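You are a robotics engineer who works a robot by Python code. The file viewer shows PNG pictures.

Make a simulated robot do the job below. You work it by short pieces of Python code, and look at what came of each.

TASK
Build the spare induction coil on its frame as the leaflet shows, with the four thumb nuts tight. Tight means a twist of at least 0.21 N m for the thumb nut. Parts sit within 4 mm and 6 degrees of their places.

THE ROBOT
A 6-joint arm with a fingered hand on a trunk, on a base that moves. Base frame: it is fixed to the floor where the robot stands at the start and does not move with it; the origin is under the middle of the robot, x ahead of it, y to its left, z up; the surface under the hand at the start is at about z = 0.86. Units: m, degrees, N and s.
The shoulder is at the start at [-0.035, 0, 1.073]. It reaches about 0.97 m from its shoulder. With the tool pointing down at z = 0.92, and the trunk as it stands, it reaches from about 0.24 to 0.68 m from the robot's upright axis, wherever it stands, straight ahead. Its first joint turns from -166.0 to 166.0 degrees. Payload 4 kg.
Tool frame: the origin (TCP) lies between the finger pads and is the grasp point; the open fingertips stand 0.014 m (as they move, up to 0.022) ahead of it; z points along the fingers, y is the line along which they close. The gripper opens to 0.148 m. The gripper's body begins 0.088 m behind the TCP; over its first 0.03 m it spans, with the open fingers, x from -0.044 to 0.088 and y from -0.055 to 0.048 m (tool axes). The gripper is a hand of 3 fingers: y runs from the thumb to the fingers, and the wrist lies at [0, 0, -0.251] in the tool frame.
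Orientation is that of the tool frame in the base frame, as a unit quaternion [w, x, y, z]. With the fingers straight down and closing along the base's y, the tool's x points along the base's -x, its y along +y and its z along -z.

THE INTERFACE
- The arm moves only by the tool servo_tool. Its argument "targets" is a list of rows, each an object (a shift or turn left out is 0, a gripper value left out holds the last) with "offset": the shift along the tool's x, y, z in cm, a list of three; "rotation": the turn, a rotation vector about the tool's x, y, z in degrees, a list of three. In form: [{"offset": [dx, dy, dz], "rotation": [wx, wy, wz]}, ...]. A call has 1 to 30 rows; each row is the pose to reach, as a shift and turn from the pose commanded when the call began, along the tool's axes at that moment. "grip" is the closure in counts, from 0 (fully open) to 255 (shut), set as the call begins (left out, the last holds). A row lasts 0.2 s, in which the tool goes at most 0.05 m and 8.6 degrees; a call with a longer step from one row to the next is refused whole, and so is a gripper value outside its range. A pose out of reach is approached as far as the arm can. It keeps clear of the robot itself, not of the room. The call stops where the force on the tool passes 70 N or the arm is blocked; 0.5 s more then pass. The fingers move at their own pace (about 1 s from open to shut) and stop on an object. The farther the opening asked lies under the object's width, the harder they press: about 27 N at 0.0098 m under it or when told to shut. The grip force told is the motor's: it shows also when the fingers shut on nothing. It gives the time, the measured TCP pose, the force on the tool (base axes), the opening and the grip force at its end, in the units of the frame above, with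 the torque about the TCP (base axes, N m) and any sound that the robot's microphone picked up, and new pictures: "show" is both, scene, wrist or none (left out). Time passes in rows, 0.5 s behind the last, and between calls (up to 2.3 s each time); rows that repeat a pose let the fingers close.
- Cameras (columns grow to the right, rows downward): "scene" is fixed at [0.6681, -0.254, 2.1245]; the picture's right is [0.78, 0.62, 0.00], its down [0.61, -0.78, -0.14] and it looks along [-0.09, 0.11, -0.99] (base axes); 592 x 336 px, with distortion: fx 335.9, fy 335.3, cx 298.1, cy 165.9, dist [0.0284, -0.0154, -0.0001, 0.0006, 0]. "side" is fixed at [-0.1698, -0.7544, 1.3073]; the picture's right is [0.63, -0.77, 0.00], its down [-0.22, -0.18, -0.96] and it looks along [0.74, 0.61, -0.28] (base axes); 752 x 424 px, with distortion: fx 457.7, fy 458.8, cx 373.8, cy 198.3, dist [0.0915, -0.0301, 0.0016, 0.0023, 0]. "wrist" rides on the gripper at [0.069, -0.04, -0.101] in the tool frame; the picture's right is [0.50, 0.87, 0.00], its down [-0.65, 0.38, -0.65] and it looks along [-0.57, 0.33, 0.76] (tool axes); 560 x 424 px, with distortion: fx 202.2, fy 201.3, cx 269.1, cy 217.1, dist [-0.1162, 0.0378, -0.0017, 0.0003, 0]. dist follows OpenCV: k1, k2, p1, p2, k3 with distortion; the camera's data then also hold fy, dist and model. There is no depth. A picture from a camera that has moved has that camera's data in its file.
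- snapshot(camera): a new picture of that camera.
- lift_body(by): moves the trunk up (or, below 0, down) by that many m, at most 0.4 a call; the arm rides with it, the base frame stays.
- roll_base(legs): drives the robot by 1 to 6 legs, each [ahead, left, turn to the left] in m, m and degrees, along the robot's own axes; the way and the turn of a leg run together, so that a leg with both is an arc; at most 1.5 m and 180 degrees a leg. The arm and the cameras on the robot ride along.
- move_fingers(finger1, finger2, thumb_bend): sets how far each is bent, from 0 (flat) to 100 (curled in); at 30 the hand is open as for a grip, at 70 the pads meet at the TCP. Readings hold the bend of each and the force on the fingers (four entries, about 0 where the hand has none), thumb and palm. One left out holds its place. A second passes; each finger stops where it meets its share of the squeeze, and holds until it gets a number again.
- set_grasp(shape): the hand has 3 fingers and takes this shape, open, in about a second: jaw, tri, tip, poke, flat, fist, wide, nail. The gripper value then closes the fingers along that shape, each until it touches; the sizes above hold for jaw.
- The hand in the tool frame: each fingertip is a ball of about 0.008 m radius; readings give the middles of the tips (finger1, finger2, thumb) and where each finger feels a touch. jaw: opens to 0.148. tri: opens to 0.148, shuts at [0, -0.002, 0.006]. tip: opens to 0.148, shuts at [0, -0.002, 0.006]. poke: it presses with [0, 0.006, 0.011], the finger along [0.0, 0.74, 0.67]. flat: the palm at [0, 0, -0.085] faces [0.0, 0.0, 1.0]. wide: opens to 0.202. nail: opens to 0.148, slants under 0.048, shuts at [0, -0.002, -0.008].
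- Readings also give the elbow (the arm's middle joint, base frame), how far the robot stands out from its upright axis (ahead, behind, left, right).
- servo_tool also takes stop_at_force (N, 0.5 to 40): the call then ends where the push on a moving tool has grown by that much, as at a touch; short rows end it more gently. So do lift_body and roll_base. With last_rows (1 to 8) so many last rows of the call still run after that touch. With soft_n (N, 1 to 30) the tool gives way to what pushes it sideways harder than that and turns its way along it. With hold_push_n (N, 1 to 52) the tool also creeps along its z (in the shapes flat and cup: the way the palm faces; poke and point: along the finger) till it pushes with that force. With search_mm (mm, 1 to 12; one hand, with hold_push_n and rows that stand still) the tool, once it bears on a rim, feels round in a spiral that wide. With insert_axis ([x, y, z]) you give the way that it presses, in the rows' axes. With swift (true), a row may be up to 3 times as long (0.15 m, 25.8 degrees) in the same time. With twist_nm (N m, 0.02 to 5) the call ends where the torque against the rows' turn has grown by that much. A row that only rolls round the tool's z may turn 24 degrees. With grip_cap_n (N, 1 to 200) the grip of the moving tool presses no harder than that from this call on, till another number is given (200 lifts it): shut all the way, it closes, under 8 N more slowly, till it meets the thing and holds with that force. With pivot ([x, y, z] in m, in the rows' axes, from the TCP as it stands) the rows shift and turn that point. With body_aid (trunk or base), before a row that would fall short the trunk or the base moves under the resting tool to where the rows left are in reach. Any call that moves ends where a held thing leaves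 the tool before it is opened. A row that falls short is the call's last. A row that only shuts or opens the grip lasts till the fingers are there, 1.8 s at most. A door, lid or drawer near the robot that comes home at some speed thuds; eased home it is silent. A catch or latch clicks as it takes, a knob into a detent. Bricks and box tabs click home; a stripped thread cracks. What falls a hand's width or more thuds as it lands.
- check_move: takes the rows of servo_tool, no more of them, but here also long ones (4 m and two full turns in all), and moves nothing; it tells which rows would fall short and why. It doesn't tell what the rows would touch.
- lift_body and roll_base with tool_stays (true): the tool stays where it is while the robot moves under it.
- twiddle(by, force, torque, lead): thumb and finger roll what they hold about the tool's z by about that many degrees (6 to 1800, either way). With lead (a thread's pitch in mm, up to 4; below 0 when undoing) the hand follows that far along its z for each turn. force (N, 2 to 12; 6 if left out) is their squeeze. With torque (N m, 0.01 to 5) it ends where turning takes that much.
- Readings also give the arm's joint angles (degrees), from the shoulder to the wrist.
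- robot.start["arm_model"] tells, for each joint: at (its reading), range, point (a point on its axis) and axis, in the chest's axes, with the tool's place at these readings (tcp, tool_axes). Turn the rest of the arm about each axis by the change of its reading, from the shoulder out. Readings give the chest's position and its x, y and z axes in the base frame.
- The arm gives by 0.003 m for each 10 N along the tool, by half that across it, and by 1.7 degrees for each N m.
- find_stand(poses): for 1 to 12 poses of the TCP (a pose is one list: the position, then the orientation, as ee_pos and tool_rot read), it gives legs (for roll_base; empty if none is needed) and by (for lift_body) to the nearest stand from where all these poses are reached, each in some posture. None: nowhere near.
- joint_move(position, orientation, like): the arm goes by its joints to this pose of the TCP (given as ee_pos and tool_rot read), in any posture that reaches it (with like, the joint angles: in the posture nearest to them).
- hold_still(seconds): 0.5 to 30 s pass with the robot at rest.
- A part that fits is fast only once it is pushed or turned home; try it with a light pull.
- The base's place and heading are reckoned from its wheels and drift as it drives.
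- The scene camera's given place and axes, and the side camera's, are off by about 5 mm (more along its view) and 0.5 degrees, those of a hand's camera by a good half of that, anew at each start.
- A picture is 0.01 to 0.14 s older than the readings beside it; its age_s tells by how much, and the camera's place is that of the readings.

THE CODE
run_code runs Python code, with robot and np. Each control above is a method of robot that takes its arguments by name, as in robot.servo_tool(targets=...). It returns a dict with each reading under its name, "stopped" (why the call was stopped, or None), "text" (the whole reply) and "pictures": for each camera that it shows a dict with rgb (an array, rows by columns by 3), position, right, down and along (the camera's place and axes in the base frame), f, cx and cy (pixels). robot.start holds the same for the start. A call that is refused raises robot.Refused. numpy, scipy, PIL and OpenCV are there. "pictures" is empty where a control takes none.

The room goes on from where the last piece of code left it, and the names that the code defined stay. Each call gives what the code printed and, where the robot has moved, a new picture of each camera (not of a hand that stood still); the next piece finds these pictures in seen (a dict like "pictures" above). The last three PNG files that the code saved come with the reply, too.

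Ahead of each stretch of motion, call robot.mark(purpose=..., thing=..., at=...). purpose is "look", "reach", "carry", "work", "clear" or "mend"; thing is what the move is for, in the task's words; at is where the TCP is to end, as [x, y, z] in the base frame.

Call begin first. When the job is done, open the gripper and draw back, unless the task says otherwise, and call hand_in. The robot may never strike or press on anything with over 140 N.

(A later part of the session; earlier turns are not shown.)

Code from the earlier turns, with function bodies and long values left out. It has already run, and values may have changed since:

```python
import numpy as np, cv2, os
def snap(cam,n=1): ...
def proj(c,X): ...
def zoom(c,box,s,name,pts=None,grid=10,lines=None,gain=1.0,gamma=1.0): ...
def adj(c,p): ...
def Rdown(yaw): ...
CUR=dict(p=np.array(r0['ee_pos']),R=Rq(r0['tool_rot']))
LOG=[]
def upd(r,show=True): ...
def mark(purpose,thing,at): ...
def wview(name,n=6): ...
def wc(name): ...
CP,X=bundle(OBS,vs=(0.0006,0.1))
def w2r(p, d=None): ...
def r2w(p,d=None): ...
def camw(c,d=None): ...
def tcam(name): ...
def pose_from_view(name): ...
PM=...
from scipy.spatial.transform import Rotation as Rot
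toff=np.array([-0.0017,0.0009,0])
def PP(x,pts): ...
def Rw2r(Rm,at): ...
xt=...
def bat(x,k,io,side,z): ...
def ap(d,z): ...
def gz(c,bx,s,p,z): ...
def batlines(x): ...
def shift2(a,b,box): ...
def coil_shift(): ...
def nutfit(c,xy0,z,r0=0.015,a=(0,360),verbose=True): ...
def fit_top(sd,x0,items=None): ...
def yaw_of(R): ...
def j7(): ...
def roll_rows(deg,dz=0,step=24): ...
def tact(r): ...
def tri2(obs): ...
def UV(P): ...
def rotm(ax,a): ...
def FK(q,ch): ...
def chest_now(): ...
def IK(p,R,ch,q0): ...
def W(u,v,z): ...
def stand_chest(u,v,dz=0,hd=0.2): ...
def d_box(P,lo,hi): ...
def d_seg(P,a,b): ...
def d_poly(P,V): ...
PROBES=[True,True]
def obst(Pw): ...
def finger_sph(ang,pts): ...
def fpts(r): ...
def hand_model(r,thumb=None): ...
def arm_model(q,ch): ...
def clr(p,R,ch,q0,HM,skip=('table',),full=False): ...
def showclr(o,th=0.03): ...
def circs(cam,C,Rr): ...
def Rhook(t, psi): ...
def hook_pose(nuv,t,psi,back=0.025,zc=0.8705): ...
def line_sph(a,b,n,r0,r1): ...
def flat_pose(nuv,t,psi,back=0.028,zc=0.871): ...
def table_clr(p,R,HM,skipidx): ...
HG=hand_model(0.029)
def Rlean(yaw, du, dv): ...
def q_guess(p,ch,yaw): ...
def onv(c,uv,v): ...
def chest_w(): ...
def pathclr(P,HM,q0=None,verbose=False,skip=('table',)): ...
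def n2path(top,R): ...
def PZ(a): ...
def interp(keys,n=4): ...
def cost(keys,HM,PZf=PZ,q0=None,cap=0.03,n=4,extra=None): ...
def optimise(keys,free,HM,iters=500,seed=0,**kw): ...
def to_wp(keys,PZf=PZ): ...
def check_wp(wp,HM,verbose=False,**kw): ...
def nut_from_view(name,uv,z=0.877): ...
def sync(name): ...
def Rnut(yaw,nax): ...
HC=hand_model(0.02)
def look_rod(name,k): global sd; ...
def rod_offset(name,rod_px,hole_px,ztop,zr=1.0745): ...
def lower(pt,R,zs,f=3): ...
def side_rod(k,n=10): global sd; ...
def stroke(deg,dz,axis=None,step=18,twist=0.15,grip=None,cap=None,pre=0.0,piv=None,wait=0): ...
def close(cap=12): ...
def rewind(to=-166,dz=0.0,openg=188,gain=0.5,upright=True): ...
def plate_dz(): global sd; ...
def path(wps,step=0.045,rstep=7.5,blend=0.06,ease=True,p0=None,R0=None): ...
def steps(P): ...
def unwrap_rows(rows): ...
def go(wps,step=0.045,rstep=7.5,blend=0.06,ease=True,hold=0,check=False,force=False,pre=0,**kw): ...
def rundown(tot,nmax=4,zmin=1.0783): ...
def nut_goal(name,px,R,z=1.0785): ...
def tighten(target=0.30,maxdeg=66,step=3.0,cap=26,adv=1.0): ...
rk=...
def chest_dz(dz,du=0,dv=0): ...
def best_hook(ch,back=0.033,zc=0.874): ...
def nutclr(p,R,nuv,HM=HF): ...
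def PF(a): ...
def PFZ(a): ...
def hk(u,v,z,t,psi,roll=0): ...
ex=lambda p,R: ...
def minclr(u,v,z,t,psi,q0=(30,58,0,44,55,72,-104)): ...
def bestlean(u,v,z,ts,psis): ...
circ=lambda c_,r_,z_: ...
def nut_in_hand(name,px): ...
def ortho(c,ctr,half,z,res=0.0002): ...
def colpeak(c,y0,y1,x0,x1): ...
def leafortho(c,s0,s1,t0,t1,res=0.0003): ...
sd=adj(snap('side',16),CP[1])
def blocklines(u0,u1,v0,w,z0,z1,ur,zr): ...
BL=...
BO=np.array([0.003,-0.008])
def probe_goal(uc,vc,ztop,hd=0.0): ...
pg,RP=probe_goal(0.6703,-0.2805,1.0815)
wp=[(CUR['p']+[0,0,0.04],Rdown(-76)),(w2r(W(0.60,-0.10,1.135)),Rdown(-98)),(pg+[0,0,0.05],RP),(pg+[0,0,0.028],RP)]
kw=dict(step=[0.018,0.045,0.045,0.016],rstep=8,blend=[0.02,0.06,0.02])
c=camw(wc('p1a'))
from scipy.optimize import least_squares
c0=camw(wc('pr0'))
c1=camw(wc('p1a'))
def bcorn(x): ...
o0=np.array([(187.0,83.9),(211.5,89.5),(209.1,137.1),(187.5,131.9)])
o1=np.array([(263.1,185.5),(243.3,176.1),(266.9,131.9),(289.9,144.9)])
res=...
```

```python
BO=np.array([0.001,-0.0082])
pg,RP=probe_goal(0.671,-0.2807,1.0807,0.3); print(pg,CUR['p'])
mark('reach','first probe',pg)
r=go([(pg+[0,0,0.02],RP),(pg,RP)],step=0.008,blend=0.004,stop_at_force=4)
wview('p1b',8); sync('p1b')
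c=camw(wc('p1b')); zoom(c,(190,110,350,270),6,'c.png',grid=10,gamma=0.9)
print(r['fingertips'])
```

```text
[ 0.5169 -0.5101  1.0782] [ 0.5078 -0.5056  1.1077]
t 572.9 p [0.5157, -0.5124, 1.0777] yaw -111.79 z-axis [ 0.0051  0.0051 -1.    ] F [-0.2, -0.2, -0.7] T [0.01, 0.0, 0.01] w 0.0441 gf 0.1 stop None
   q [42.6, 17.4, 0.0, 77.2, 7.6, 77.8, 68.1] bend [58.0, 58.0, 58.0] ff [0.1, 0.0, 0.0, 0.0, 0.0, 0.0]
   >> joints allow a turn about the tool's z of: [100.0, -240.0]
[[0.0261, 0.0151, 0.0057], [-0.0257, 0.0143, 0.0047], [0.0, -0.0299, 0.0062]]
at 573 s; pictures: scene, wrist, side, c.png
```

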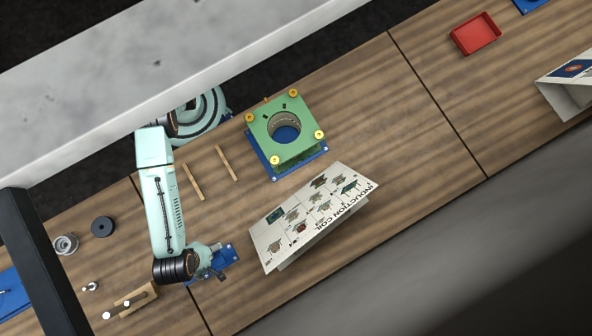

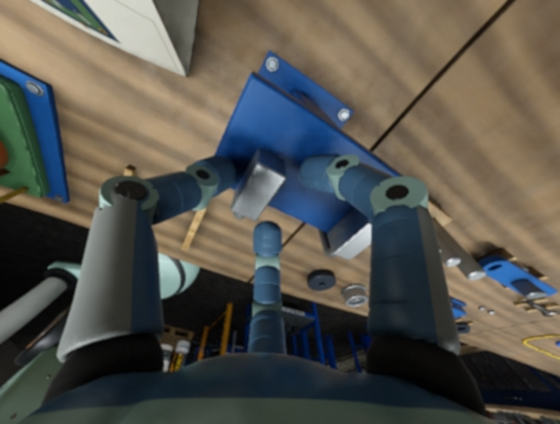

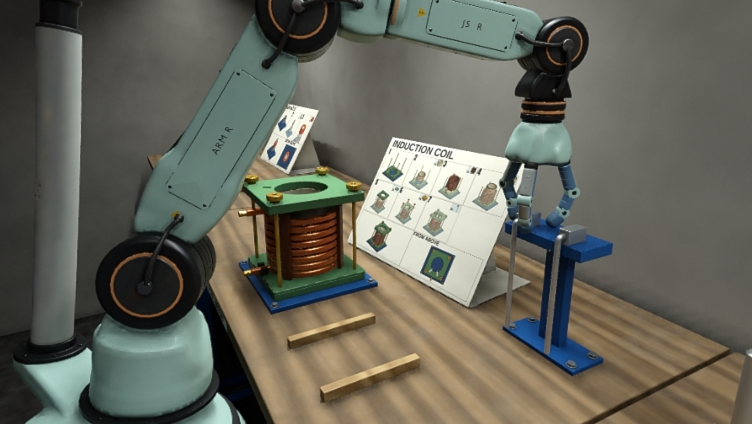

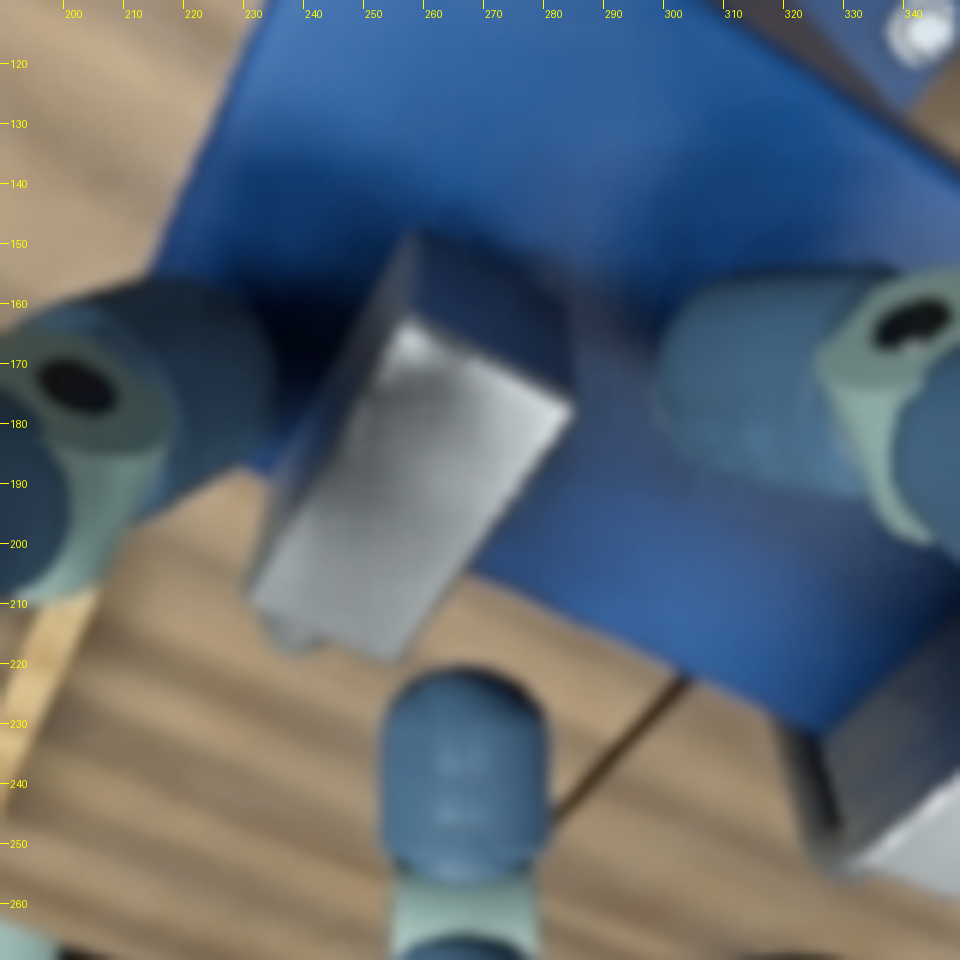

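```python
BLK=np.array([0.036,0.016,0.022])
def blk_pts(x,pts):  # block frame: origin top centre, x toward the back, z down (as the tool); x=(px,py,pz,rx,ry,rz)
    return Rot.from_rotvec(np.radians(x[3:6])).apply(np.array(pts,float))+x[:3]
TOPC=np.array([(-1,1,0),(-1,-1,0),(1,-1,0),(1,1,0)])*BLK/2   # front far, front near(thumb), back near, back far
def blk_fit(name,obs,idx=(0,1,2,3),x0=(0.003,-0.009,-0.002,0,0,0),tilt=0.5):
    tc=tcam(name); obs=np.array(obs,float); x0=np.array(x0,float)
    f=lambda x: np.r_[(proj(tc,blk_pts(x,TOPC[list(idx)]))-obs).ravel()/0.4,(x[3:5]-x0[3:5])/tilt,(x[2]-x0[2])/0.0012]
    s=least_squares(f,x0,x_scale=[.001,.001,.001,1,1,1]); print(np.round(s.x[:3]*1000,1),np.round(s.x[3:],2),np.round(s.fun,1)); return s.x
xb=blk_fit('p1b',[(255.3,220),(230.5,209.5),(257.2,162.5),(285,177.5)],x0=(0.003,-0.009,-0.003,0,0,0))
print('tactile frame',xb[:3]+toff)
```

```text
[ 4.9 -9.6 -3.2] [-0.4   0.7  -0.77] [-2.3 -0.2  1.1  1.9  1.8  0.9 -0.9 -2.5 -0.8  1.4 -0.2]
tactile frame [ 0.0032 -0.0087 -0.0032]
at 573 s; pictures: none, as the robot has not moved
```

```python
r=robot.servo_tool(targets=[{"offset":[0,0,0]}]*2,grip=255,grip_cap_n=14); upd(r); print(r['fingertips'])
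wview('p1c',8); sync('p1c')
c=camw(wc('p1c')); zoom(c,(190,110,350,270),6,'c.png',grid=10,gamma=0.9)
sd=adj(snap('side',10),CP[1]); zoom(sd,(480,170,600,350),5,'b.png',grid=10,gamma=0.8,lines=[proj(sd,l) for l in BL[:4]])
```

```text
t 574.8 p [0.5175, -0.5115, 1.0774] yaw -111.79 z-axis [ 0.0051  0.0051 -1.    ] F [-0.1, 0.0, -0.2] T [-0.01, 0.0, -0.02] w 0.0199 gf 14.1 stop None
   q [42.5, 17.5, 0.0, 77.0, 7.6, 77.9, 68.1] bend [71.0, 71.0, 61.0] ff [11.1, 10.5, 0.1, 0.0, 12.1, 0.1]
   >> mean force: [0.05, -0.03, 0.02]
   >> touch: [[0.0027, 0.001, 0.0035], [-0.0029, 0.0015, 0.0035], [0.0002, -0.0186, 0.0048]]
   >> joints allow a turn about the tool's z of: [100.0, -240.0]
[[0.0061, 0.0044, 0.0034], [-0.0056, 0.0054, 0.0037], [0.0003, -0.024, 0.0058]]
at 575 s; pictures: scene, wrist, side, c.png, b.png
```

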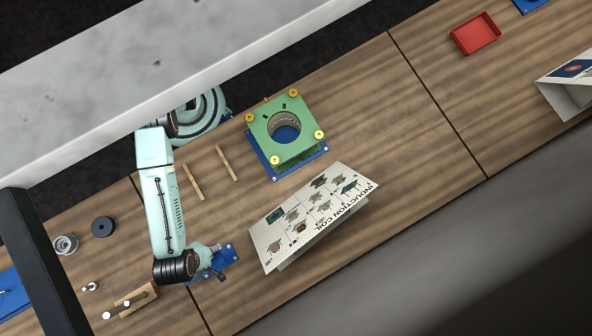

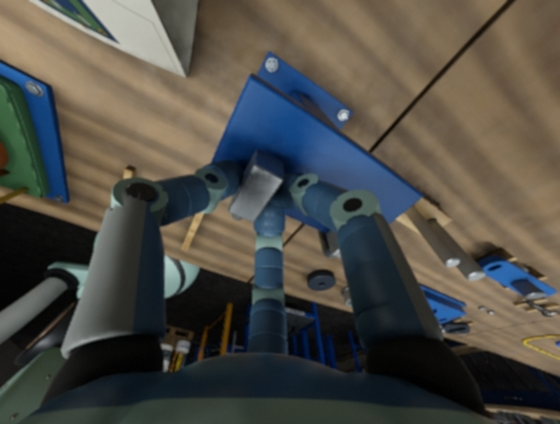

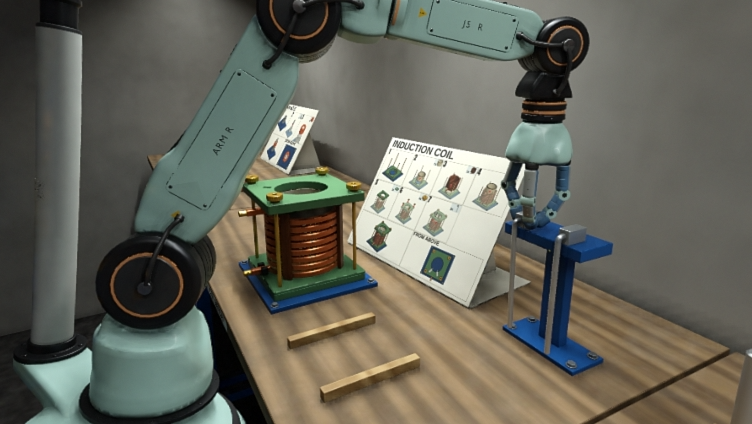

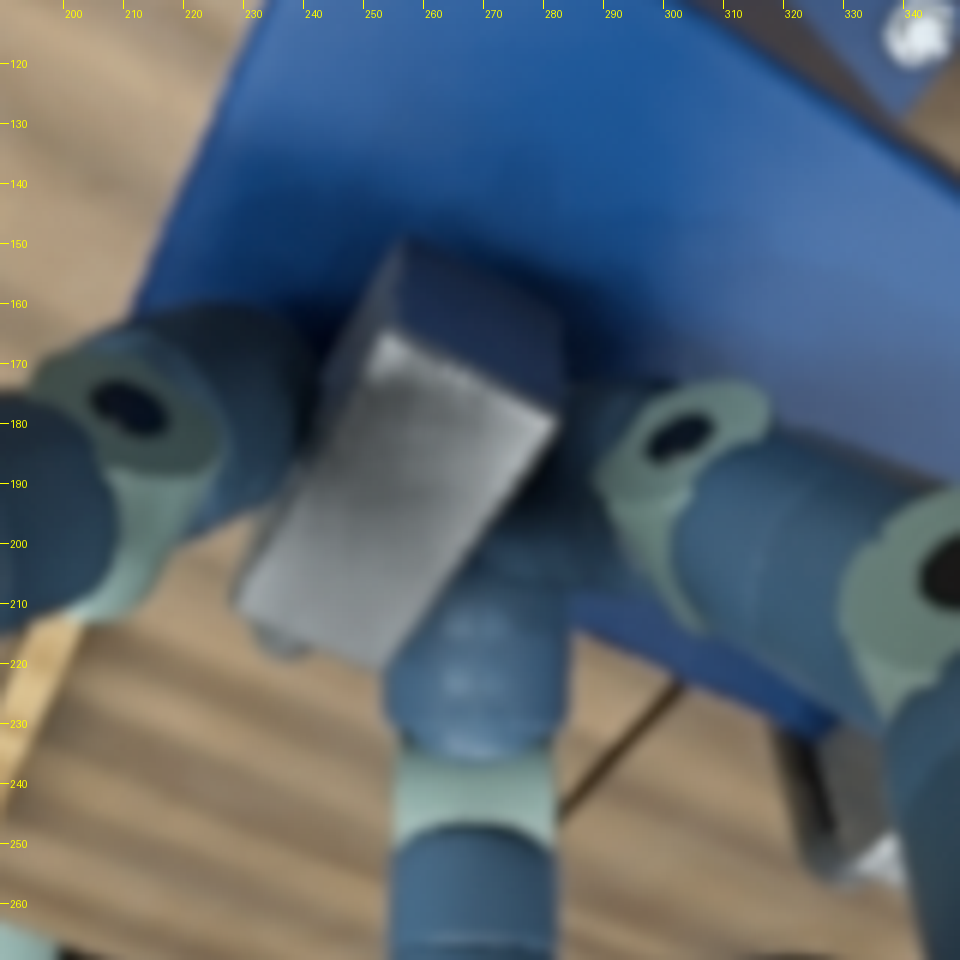

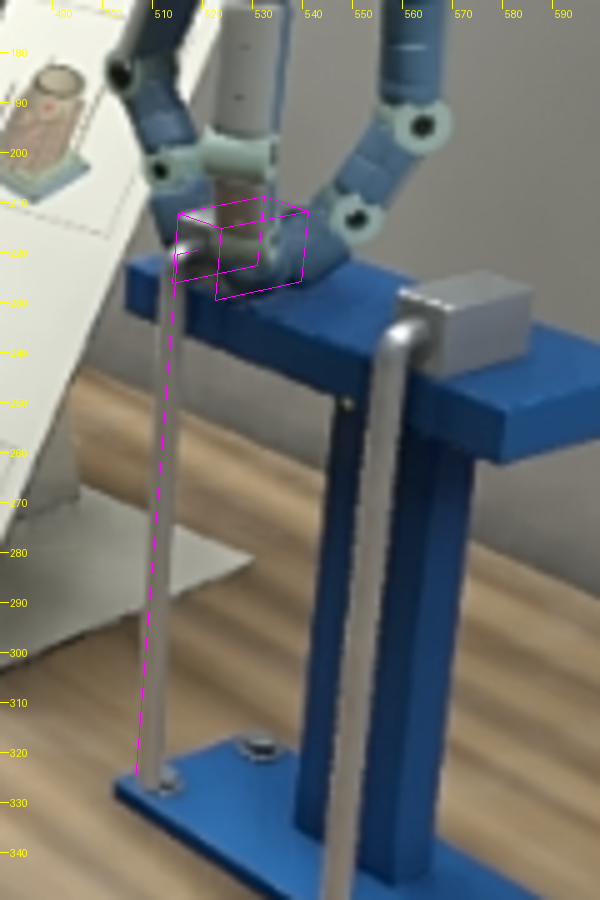

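```python
p0=CUR['p'].copy(); R=CUR['R']
mark('carry','first probe',p0+[0,0,0.034])
r=go([(p0+[0,0,0.034],R)],step=0.007,stop_at_force=8,grip=255,grip_cap_n=20); print(r['fingertips'])
wview('p1d',8); sync('p1d')
c=camw(wc('p1d')); zoom(c,(190,90,350,250),6,'c.png',grid=10,gamma=0.8)
sd=adj(snap('side',16),CP[1]); zoom(sd,(490,175,570,255),12,'a.png',grid=5,gamma=0.7); zoom(sd,(480,170,600,350),5,'b.png',grid=10,gamma=0.8,lines=[proj(sd,l+[0,0,0.034]) for l in BL[:4]])
```

```text
t 576.7 p [0.5176, -0.5115, 1.1121] yaw -111.68 z-axis [ 0.0051  0.0051 -1.    ] F [-0.3, -0.3, -1.3] T [-0.03, -0.01, -0.01] w 0.0191 gf 20.0 stop None
   q [43.0, 17.3, 0.0, 71.6, 7.5, 83.5, 68.4] bend [71.0, 71.0, 61.0] ff [0.0, 0.0, 0.0, 0.0, 18.1, 0.1]
   >> touch: [-, -, [-0.0007, -0.0178, 0.0048]]
   >> joints allow a turn about the tool's z of: [100.0, -240.0]
[[0.0054, 0.0054, 0.005], [-0.0056, 0.0054, 0.0037], [-0.0004, -0.0227, 0.0056]]
at 577 s; pictures: scene, wrist, side, c.png, a.png, b.png
```

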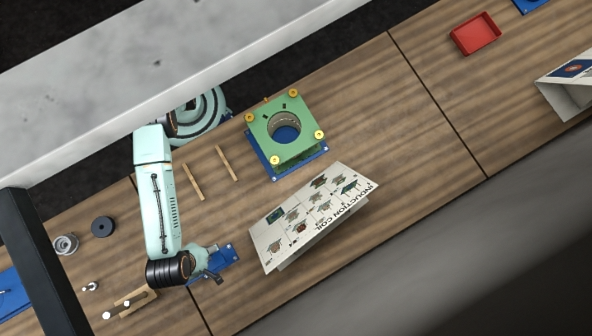

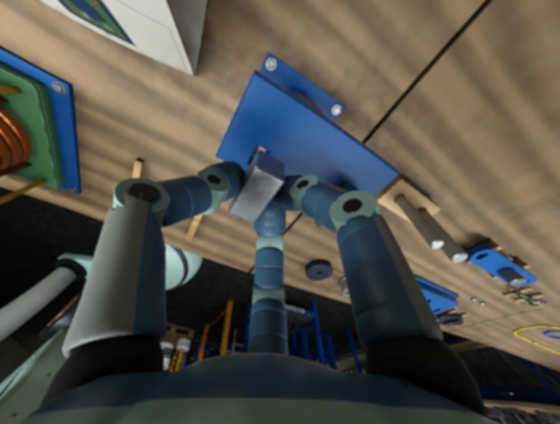

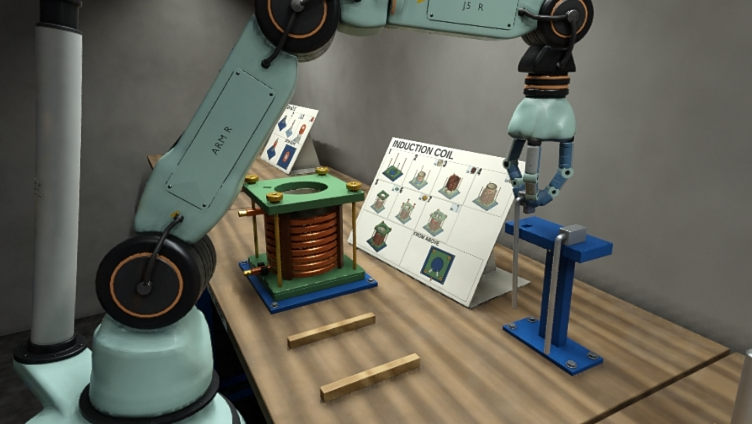

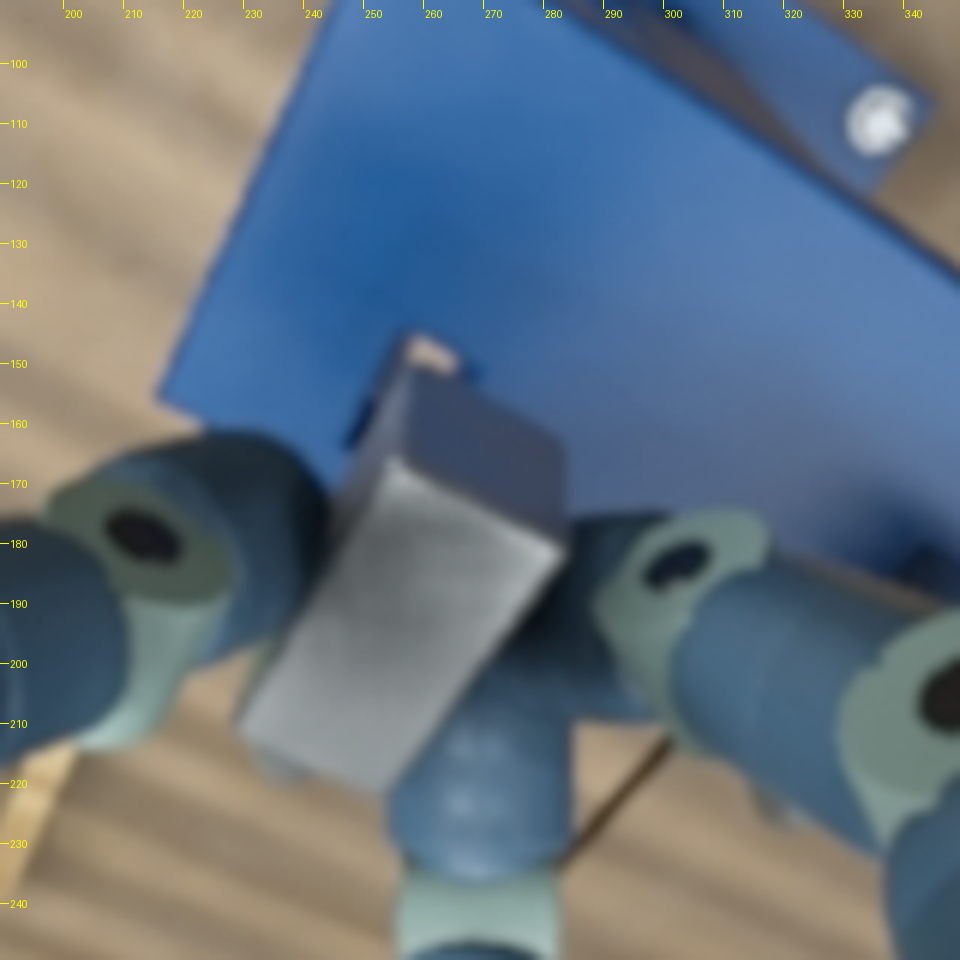

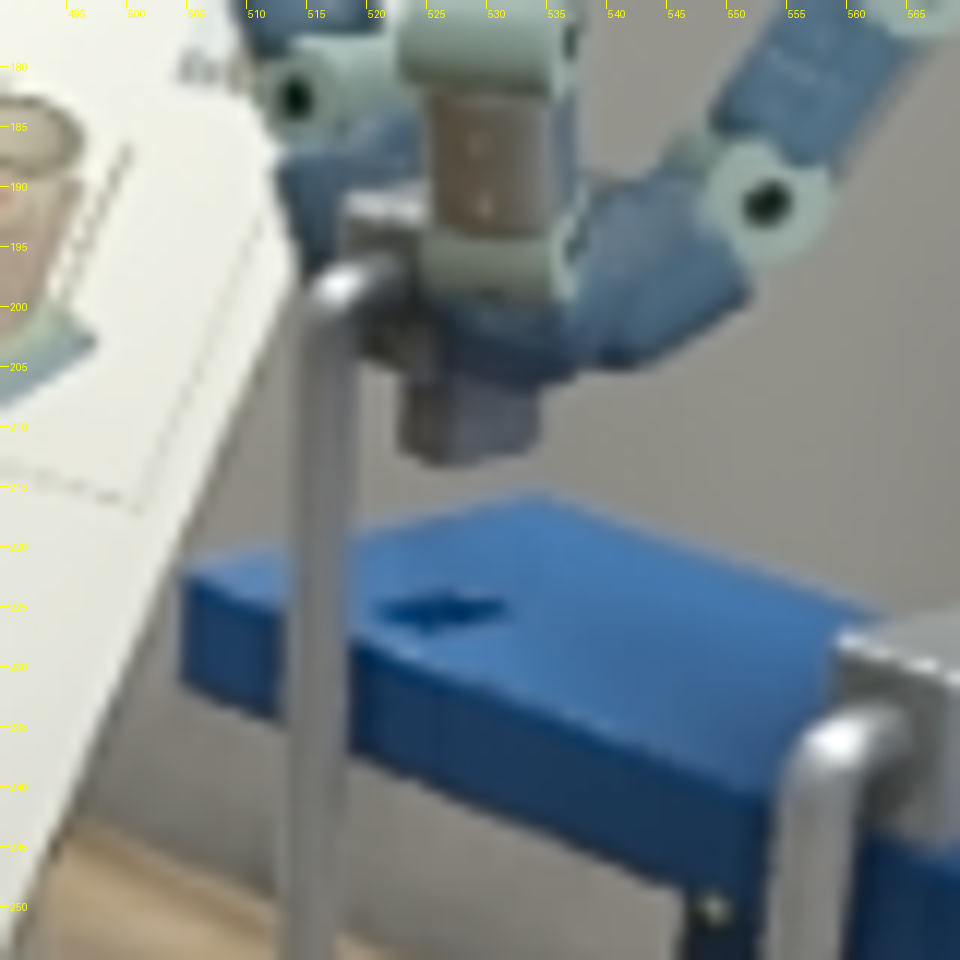

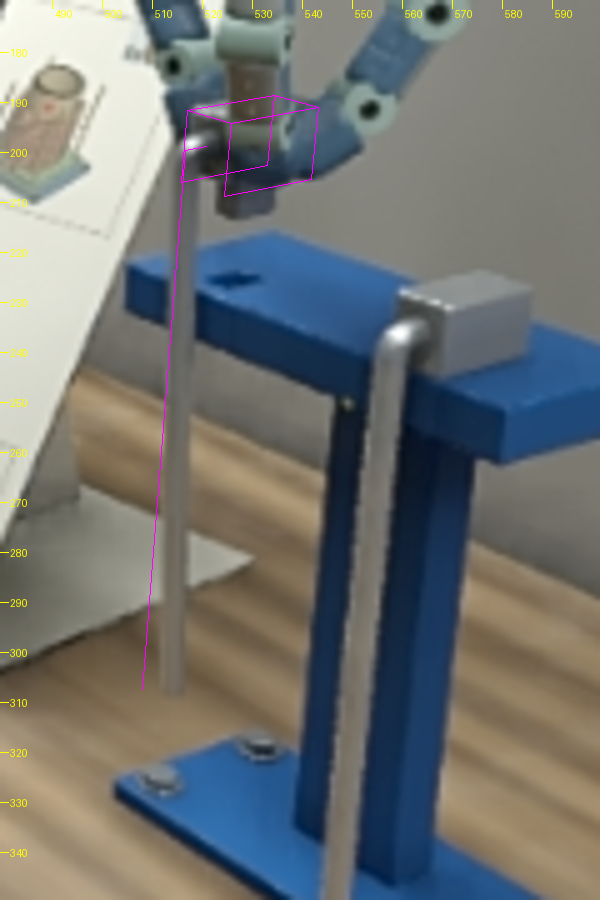

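```python
RODP=np.array([(-0.028,0,0.0085),(-0.028,0,0.1935)])
def rod_cols(c,P0,P1,ts,half=7):
    # sub-pixel centre of a thin rod across the picture's rows, near the predicted line
    out=[]; g=c['f64'] if 'f64' in c else c['rgb'].astype(float)
    for t in ts:
        u_,v_=proj(c,(P0+t*(P1-P0))[None])[0]; out.append((u_,v_))
    return np.array(out)
xb=blk_fit('p1d',[(253.2,222),(229,211),(255,166.3),(283.5,181.5)],x0=(0.003,-0.009,-0.003,0,0,0),tilt=5)
def tool2w(P,name=None):
    p,R=(CUR['p'],CUR['R']) if name is None else pose_from_view(name)
    return np.array([r2w(p+R@a) for a in np.atleast_2d(P)])
print(proj(sd,tool2w(blk_pts(xb,RODP))))
zoom(sd,(495,270,535,320),16,'a.png',grid=5,gamma=0.8)
sc=adj(snap('scene',10),CP[0]); zoom(sc,(170,225,250,300),12,'b.png',grid=5,gamma=0.8,lines=[proj(sc,tool2w(blk_pts(xb,RODP)))])
print(PM['sA'],PM['sB'],PP(xt[:6],[PM['sA'],PM['sB']]))
```

```text
[  4.2 -10.3  -5.7] [-4.02  5.33 -0.86] [-1.  -0.3  1.2  0.3  1.1  0.4 -1.4 -0.6 -0.8  1.1 -2.3]
[[519.1582 199.2003]
 [523.9513 307.3614]]
[-0.0628 -0.0364  0.    ] [-0.0628  0.0364  0.    ] [[ 0.3777 -0.0584  1.061 ]
 [ 0.4042  0.0094  1.0613]]
at 577 s; pictures: a.png, b.png
```

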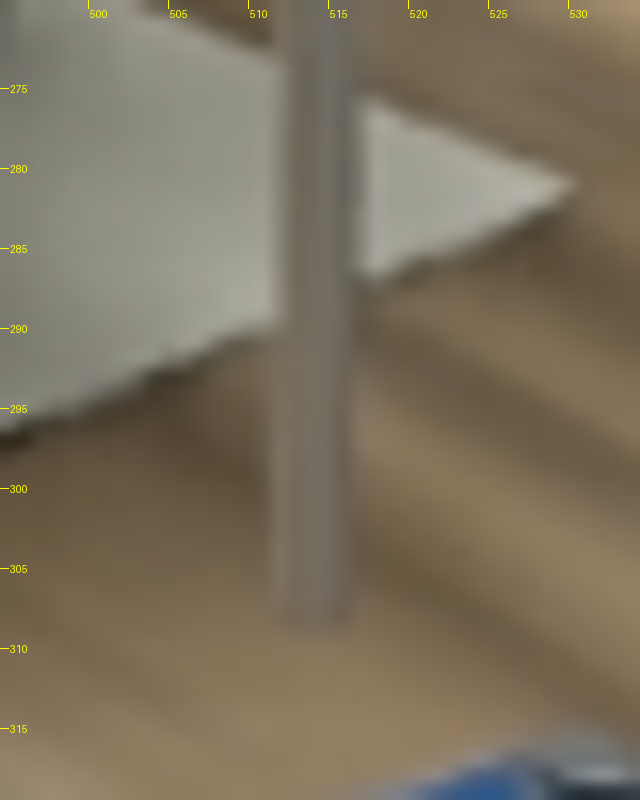

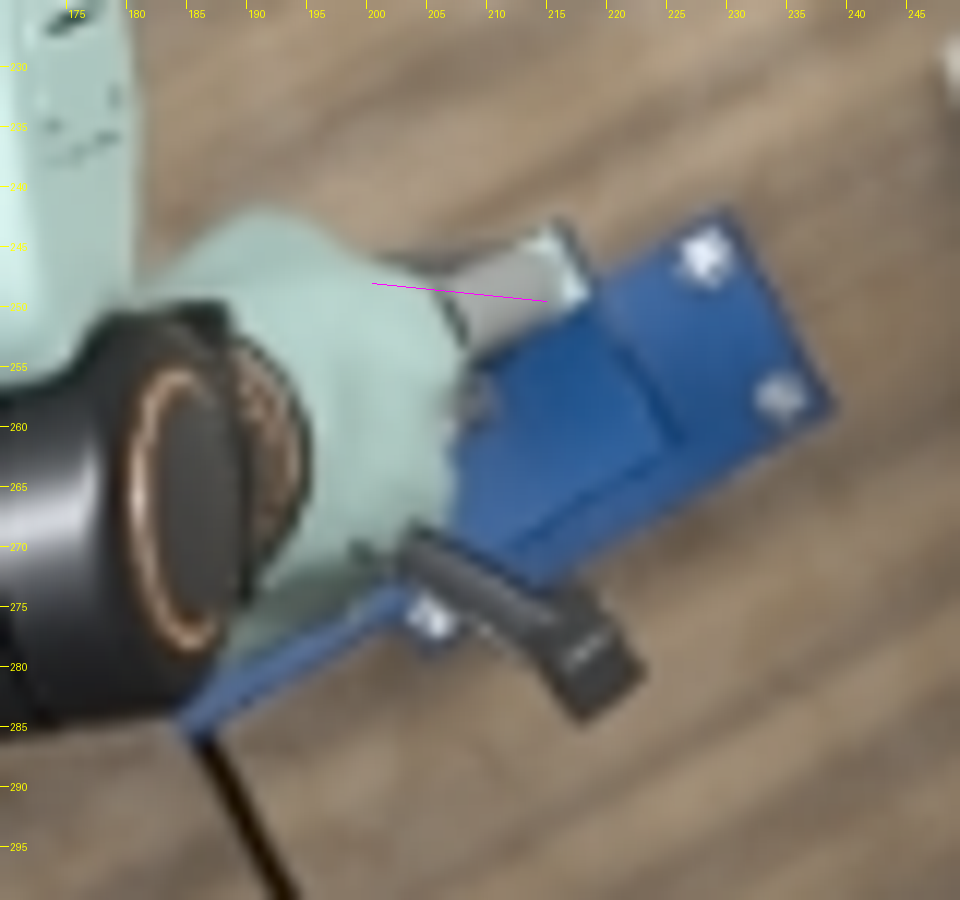

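```python
PROBES[0]=False if isinstance(PROBES,list) else None
print(PROBES)
DW=np.array([0.0048,0.0,0])   # reckoned minus world, as found at the rods
FCp=np.r_[xt[:2],1.061]
def slot_pose(k):
    s=PP(xt[:6],[PM['s'+k]])[0]; e=(s-FCp)*[1,1,0]; e/=np.linalg.norm(e); return s,e
sB,eB=slot_pose('B'); yawB=np.degrees(np.arctan2(eB[1],eB[0]))-90; print(sB,eB,yawB)
RBp=Rdown(yawB); xb0=np.array([0.004,-0.0100,-0.004,0,0,0])
hov=sB+DW-0.022*eB-RBp@np.array([xb0[0],xb0[1],0]); hov[2]=1.283; print(hov,UV(hov))
wp=[(w2r(W(0.650,-0.28,1.135)),Rdown(-105)),(w2r(W(0.555,-0.17,1.235)),Rdown(-55)),(w2r(W(0.47,-0.04,1.29)),Rdown(-5)),(hov,RBp)]
kw=dict(step=[0.018,0.03,0.03,0.03],rstep=7,blend=[0.02,0.06,0.06])
P=go(wp,check=True,**kw)
w,qs=pathclr([(r2w(p.copy()),R) for p,R in P],HC)
for (p,R),q in zip(P,qs):
    rod=np.array([r2w(p+R@a) for a in blk_pts(xb0,np.linspace(RODP[0],RODP[1],12))]); D=obst(rod)
    print(UV(rod[-1]),np.round(q),{k:round(v.min()-0.004,3) for k,v in D.items() if v.min()<0.05})
```

```text
[False, True]
[0.4042 0.0094 1.0613] [-0.6231  0.7822  0.    ] 38.540848049723905
[ 0.433  -0.0047  1.283 ] [0.4047 0.1543 1.283 ]
25 every row is in reach
fingertips at the last pose, as now bent (base frame): [[0.434, 0.003, 1.276], [0.441, -0.005, 1.276], [0.416, -0.018, 1.275]]
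[ 0.6384 -0.2791  0.9297] [43. 16.  0. 73.  7. 84. 66.] {'rack': np.float64(0.01)}
[ 0.6279 -0.2736  0.9418] [43. 14.  0. 74.  7. 85. 63.] {'rack': np.float64(0.02)}
[ 0.6159 -0.2648  0.9545] [42. 11.  0. 75.  7. 86. 59.] {'rack': np.float64(0.032)}
[ 0.6028 -0.2531  0.9679] [41.  9.  0. 77.  7. 87. 53.] {'rack': np.float64(0.045)}
[ 0.5899 -0.2414  0.9814] [40.  6.  0. 78.  7. 88. 48.] {}
[ 0.5775 -0.2297  0.9948] [39.  4.  0. 79.  6. 89. 42.] {}
[ 0.5653 -0.2179  1.0082] [37.  1.  0. 80.  6. 91. 37.] {}
[ 0.5536 -0.2058  1.0214] [36. -1.  0. 80.  6. 93. 32.] {}
[ 0.5423 -0.1928  1.0334] [34. -3.  0. 81.  6. 94. 27.] {}
[ 0.5315 -0.1791  1.0442] [32. -5.  0. 81.  5. 96. 23.] {}
[ 0.5218 -0.1653  1.0535] [29. -7.  0. 81.  5. 97. 18.] {}
[ 0.5125 -0.1507  1.0618] [27. -9.  0. 82.  5. 98. 15.] {}
[ 0.5035 -0.1351  1.0693] [ 24. -11.   0.  82.   4.  99.  11.] {}
[ 0.4947 -0.1193  1.0767] [ 20. -12.   0.  82.   4. 100.   8.] {}
[ 0.4861 -0.103   1.0839] [ 16. -13.   0.  82.   3. 101.   5.] {}
[ 0.4784 -0.0858  1.0898] [ 12. -14.   0.  82.   2. 102.   2.] {}
[ 0.4715 -0.0677  1.0942] [  7. -15.   0.  81.   1. 103.  -0.] {}
[ 0.4631 -0.0434  1.0976] [  1. -15.   0.  81.   0. 104.  -1.] {}
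[ 0.4554 -0.0166  1.0986] [ -6. -15.   0.  81.  -1. 104.  -1.] {'asm': np.float64(0.037)}
[0.4488 0.011  1.0977] [-13. -14.   0.  80.  -2. 104.  -1.] {'asm': np.float64(0.016)}
[0.4421 0.0389 1.0967] [-19. -13.   0.  79.  -3. 104.  -1.] {'asm': np.float64(0.014)}
[0.4354 0.0671 1.0957] [-24. -11.   0.  78.  -4. 104.  -2.] {'asm': np.float64(0.013)}
[0.4285 0.0956 1.0947] [-30.  -9.   0.  76.  -5. 104.  -3.] {'asm': np.float64(0.012)}
[0.4229 0.1186 1.0939] [-33.  -7.   0.  75.  -6. 104.  -5.] {'asm': np.float64(0.011)}
[0.4204 0.1287 1.0935] [-35.  -6.   0.  74.  -6. 104.  -5.] {'asm': np.float64(0.01)}
at 577 s; pictures: scene, wrist, side
```

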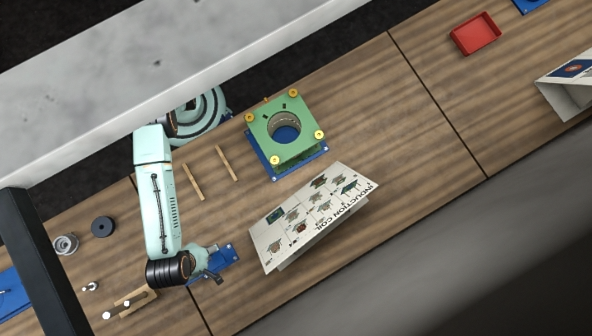

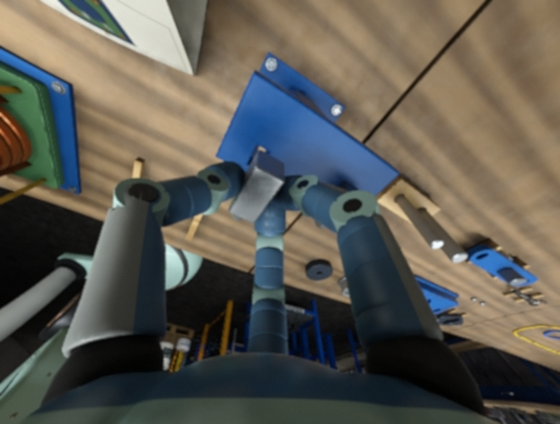

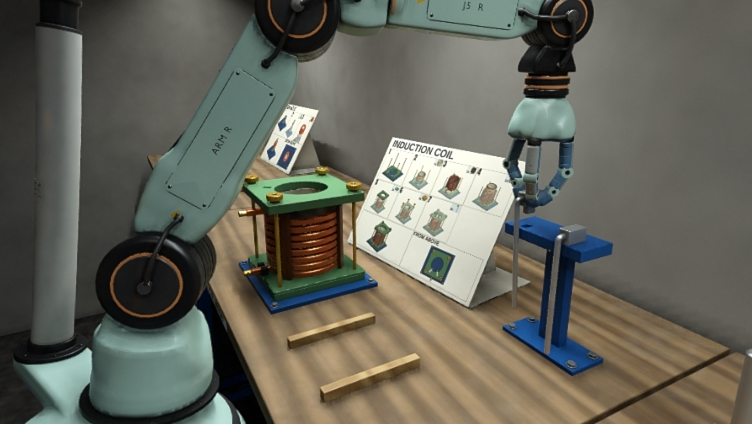

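```python
hov[2]=1.268
wp=[(w2r(W(0.650,-0.28,1.135)),Rdown(-105)),(w2r(W(0.555,-0.17,1.228)),Rdown(-55)),(w2r(W(0.47,-0.04,1.279)),Rdown(-5)),(hov,RBp)]
mark('carry','first probe',np.r_[(sB+DW-RBp@np.array([xb0[0],xb0[1],0]))[:2],1.08])
r=go(wp,**kw); print(r['fingertips'])
wview('p1e',10); sync('p1e')
c=camw(wc('p1e')); zoom(c,(190,70,350,250),5.5,'c.png',grid=10,gamma=0.8)
sd=adj(snap('side',16),CP[1]); zoom(sd,(230,60,340,205),7,'b.png',grid=10,gamma=0.8,lines=[proj(sd,tool2w(blk_pts(xb0,RODP)))])
sc=adj(snap('scene',10),CP[0]); zoom(sc,(235,60,335,175),8,'a.png',grid=5,gamma=0.8,lines=[proj(sc,tool2w(blk_pts(xb0,RODP)))])
```

```text
t 582.7 p [0.4349, -0.0054, 1.2652] yaw 38.56 z-axis [ 0.0063 -0.0008 -1.    ] F [-0.7, 0.0, -1.8] T [0.01, -0.01, -0.01] w 0.019 gf 20.1 stop None
   q [-34.5, -7.1, 0.0, 77.7, -6.2, 100.6, -5.6] bend [71.0, 71.0, 61.0] ff [0.0, 0.1, 0.1, 0.0, 17.8, 0.0]
   >> touch: [-, -, [0.0003, -0.0176, 0.005]]
   >> joints allow a turn about the tool's z of: [170.0, -160.0]
[[0.0054, 0.0054, 0.005], [-0.0056, 0.0054, 0.0037], [-0.0004, -0.0227, 0.0056]]
at 583 s; pictures: scene, wrist, side, c.png, b.png, a.png
```

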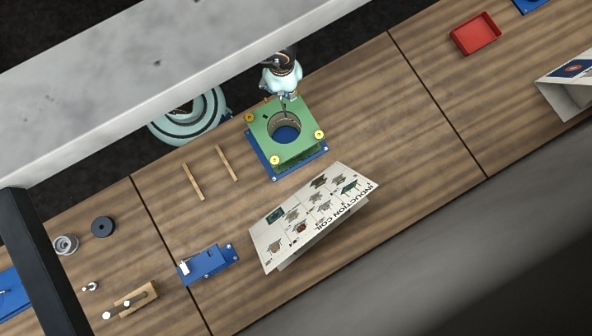

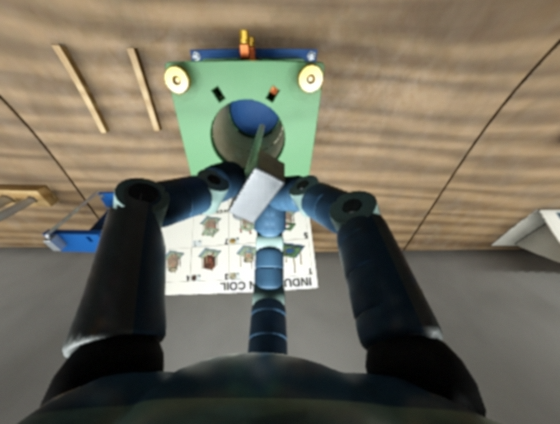

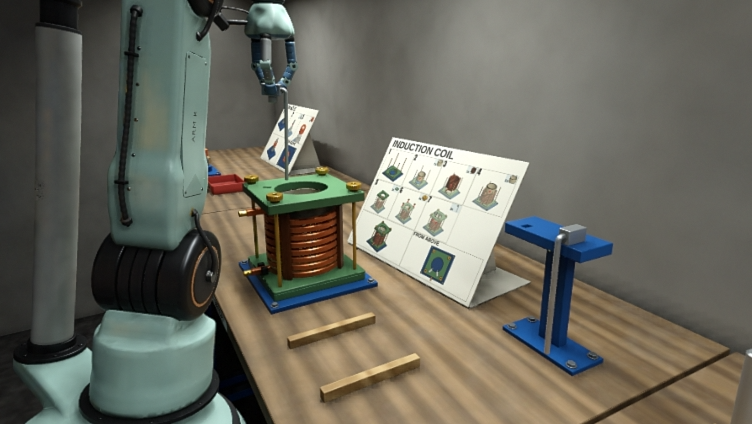

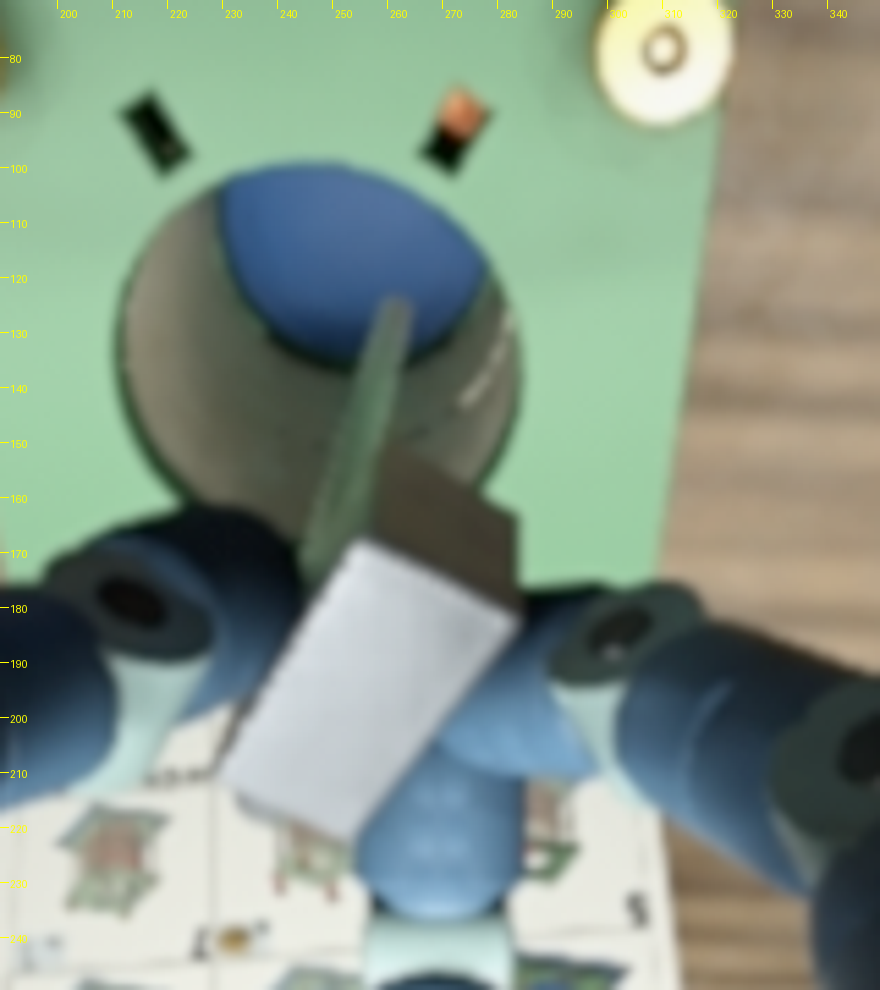

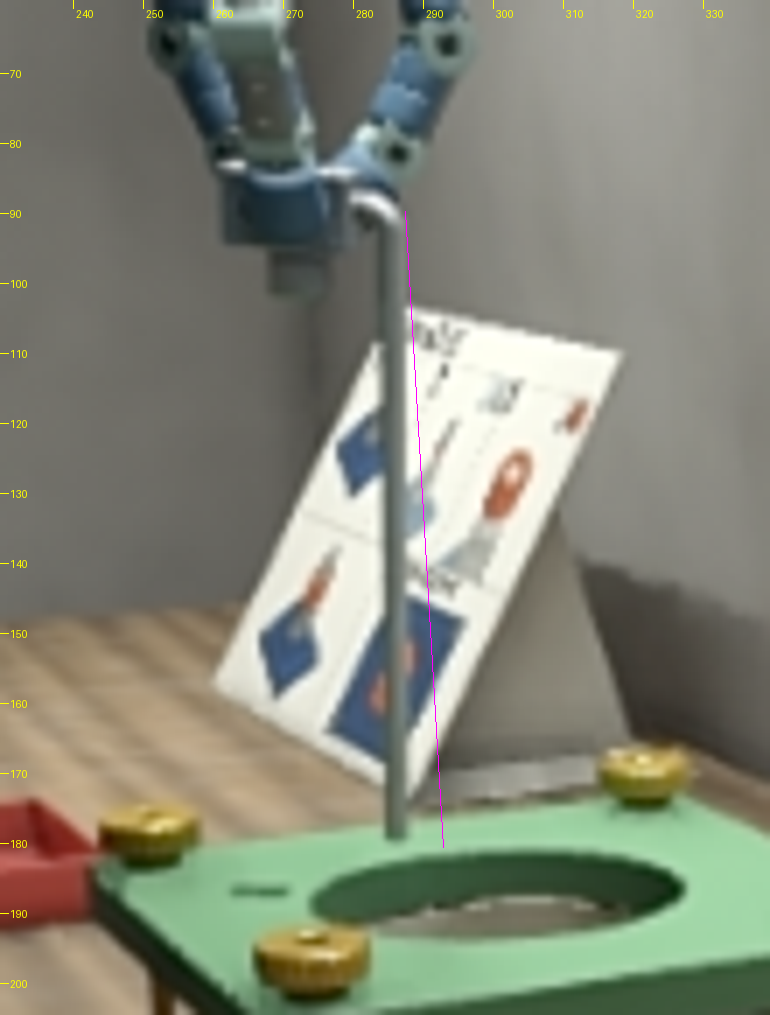

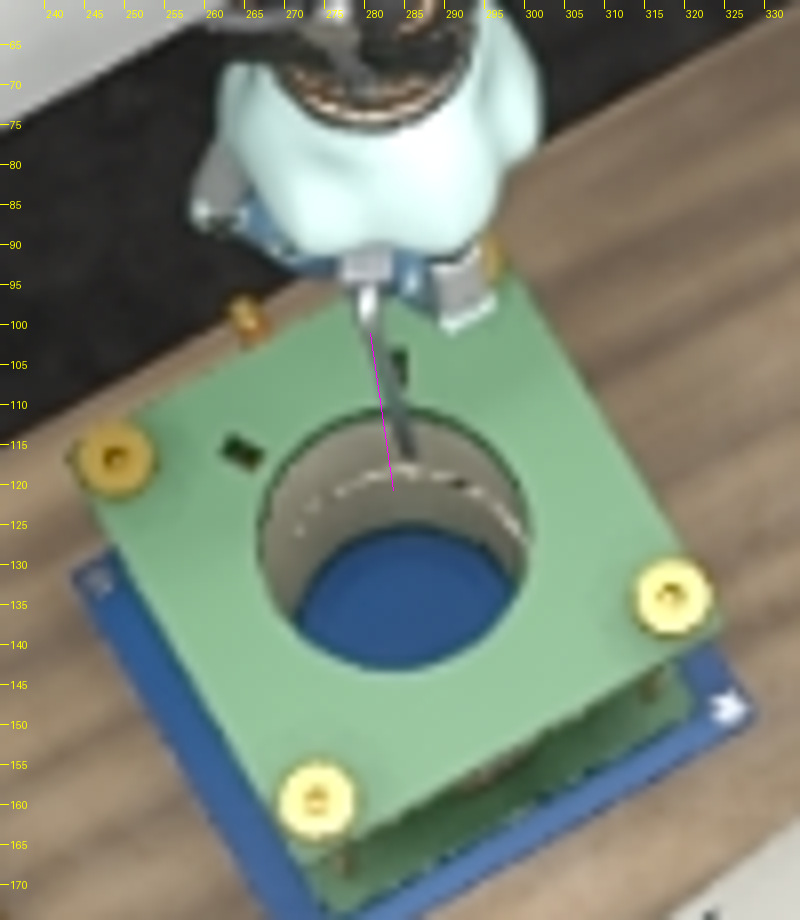

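```python
def fit_probe(name,wobs,ext,x0,hand_sig=0.003):
    # wobs: list of (probe point, px) in the wrist picture; ext: list of (camera, probe point, px, weights)
    tc=tcam(name); p,R=pose_from_view(name)
    def f(y):
        x=y[:6]; e=[(proj(tc,blk_pts(x,[a]))[0]-np.array(b))/0.5 for a,b in wobs]
        Rh=Rot.from_rotvec(np.radians(y[9:12])).as_matrix()@R
        for cam,a,b,wt in ext:
            e.append((proj(cam,(p-DW+y[6:9]+Rh@blk_pts(x,[a])[0])[None])[0]-np.array(b))*np.array(wt)/0.3)
        return np.r_[np.concatenate(e),y[6:9]/hand_sig,y[9:12]/0.25]
    s=least_squares(f,np.r_[x0,np.zeros(6)],x_scale=[.001]*3+[1]*3+[.001]*3+[1]*3); y=s.x
    Rh=Rot.from_rotvec(np.radians(y[9:12])).as_matrix()@R; ph=p-DW+y[6:9]
    Rp=Rh@Rot.from_rotvec(np.radians(y[3:6])).as_matrix(); Op=ph+Rh@y[:3]
    print('in hand',np.round(y[:3]*1000,1),np.round(y[3:6],2),'hand off',np.round(y[6:9]*1000,1),np.round(y[9:],2)); print('res',np.round(s.fun,1))
    print('world top centre',Op,'rod dir',Rp[:,2],'heading',np.degrees(np.arctan2(Rp[1,0],Rp[0,0])))
    return y,Op,Rp,ph,Rh
hx,hy,hz=BLK*[0.5,0.5,1]
wobs=[(TOPC[0],(253.5,222.2)),(TOPC[1],(229.0,210.4)),(TOPC[2],(255.0,167.3)),(TOPC[3],(283.7,182.6)),((hx,hy,hz),(283.5,163.1)),((-0.028,0,0.1925),(261.9,125.5))]
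ext=[(sd,(-0.028,0,0.018),(285.5,93.1),(1,0)),(sd,(-0.028,0,0.1935),(286.1,179.2),(1,0.5)),(sc,(-0.028,0,0.012),(280.4,98.8),(1,0.3)),(sc,(-0.028,0,0.1925),(285.4,116.4),(1,0.5)),(sd,(0,0,0.036),(272.0,101.5),(0.6,0))]
y,Op,Rp,ph,Rh=fit_probe('p1e',wobs,ext,xb0)
def probe_lines(Op,Rp,tl=0.017,tw=0.008,th_=0.014):
    def box(a,b,z0,z1):
        s=[(-a,-b),(a,-b),(a,b),(-a,b),(-a,-b)]
        return [[(x_,y_,z) for x_,y_ in s] for z in(z0,z1)]+[[(x_,y_,z0),(x_,y_,z1)] for x_,y_ in s[:4]]
    L=box(hx,hy,0,hz)+box(tl/2,tw/2,hz,hz+th_)+[[(-hx,0,0.0085),RODP[0],RODP[1]]]
    return [Op+np.array(l,float)@Rp.T for l in L]
zoom(sd,(250,72,300,112),18,'b.png',grid=5,gamma=0.7,lines=[proj(sd,l) for l in probe_lines(Op,Rp)])
```

```text
in hand [ 2.9 -9.7 -4.2] [-2.03  4.13  0.29] hand off [-0.7 -2.7  2.4] [-0.2  -0.22 -0.02]
res [-2.5 -0.4  0.5  2.5  2.7  0.7 -1.5 -1.2  0.1 -1.9  0.3  0.9  0.7  0.  -0.7  0.2  0.3  1.5  0.  -0.7 -0.6  0.  -0.2 -0.9  0.8 -0.8 -0.9 -0.1]
world top centre [ 0.4201 -0.0112  1.2715] rod dir [-0.0114  0.0722 -0.9973] heading 128.37136860757255
at 583 s; pictures: b.png
```

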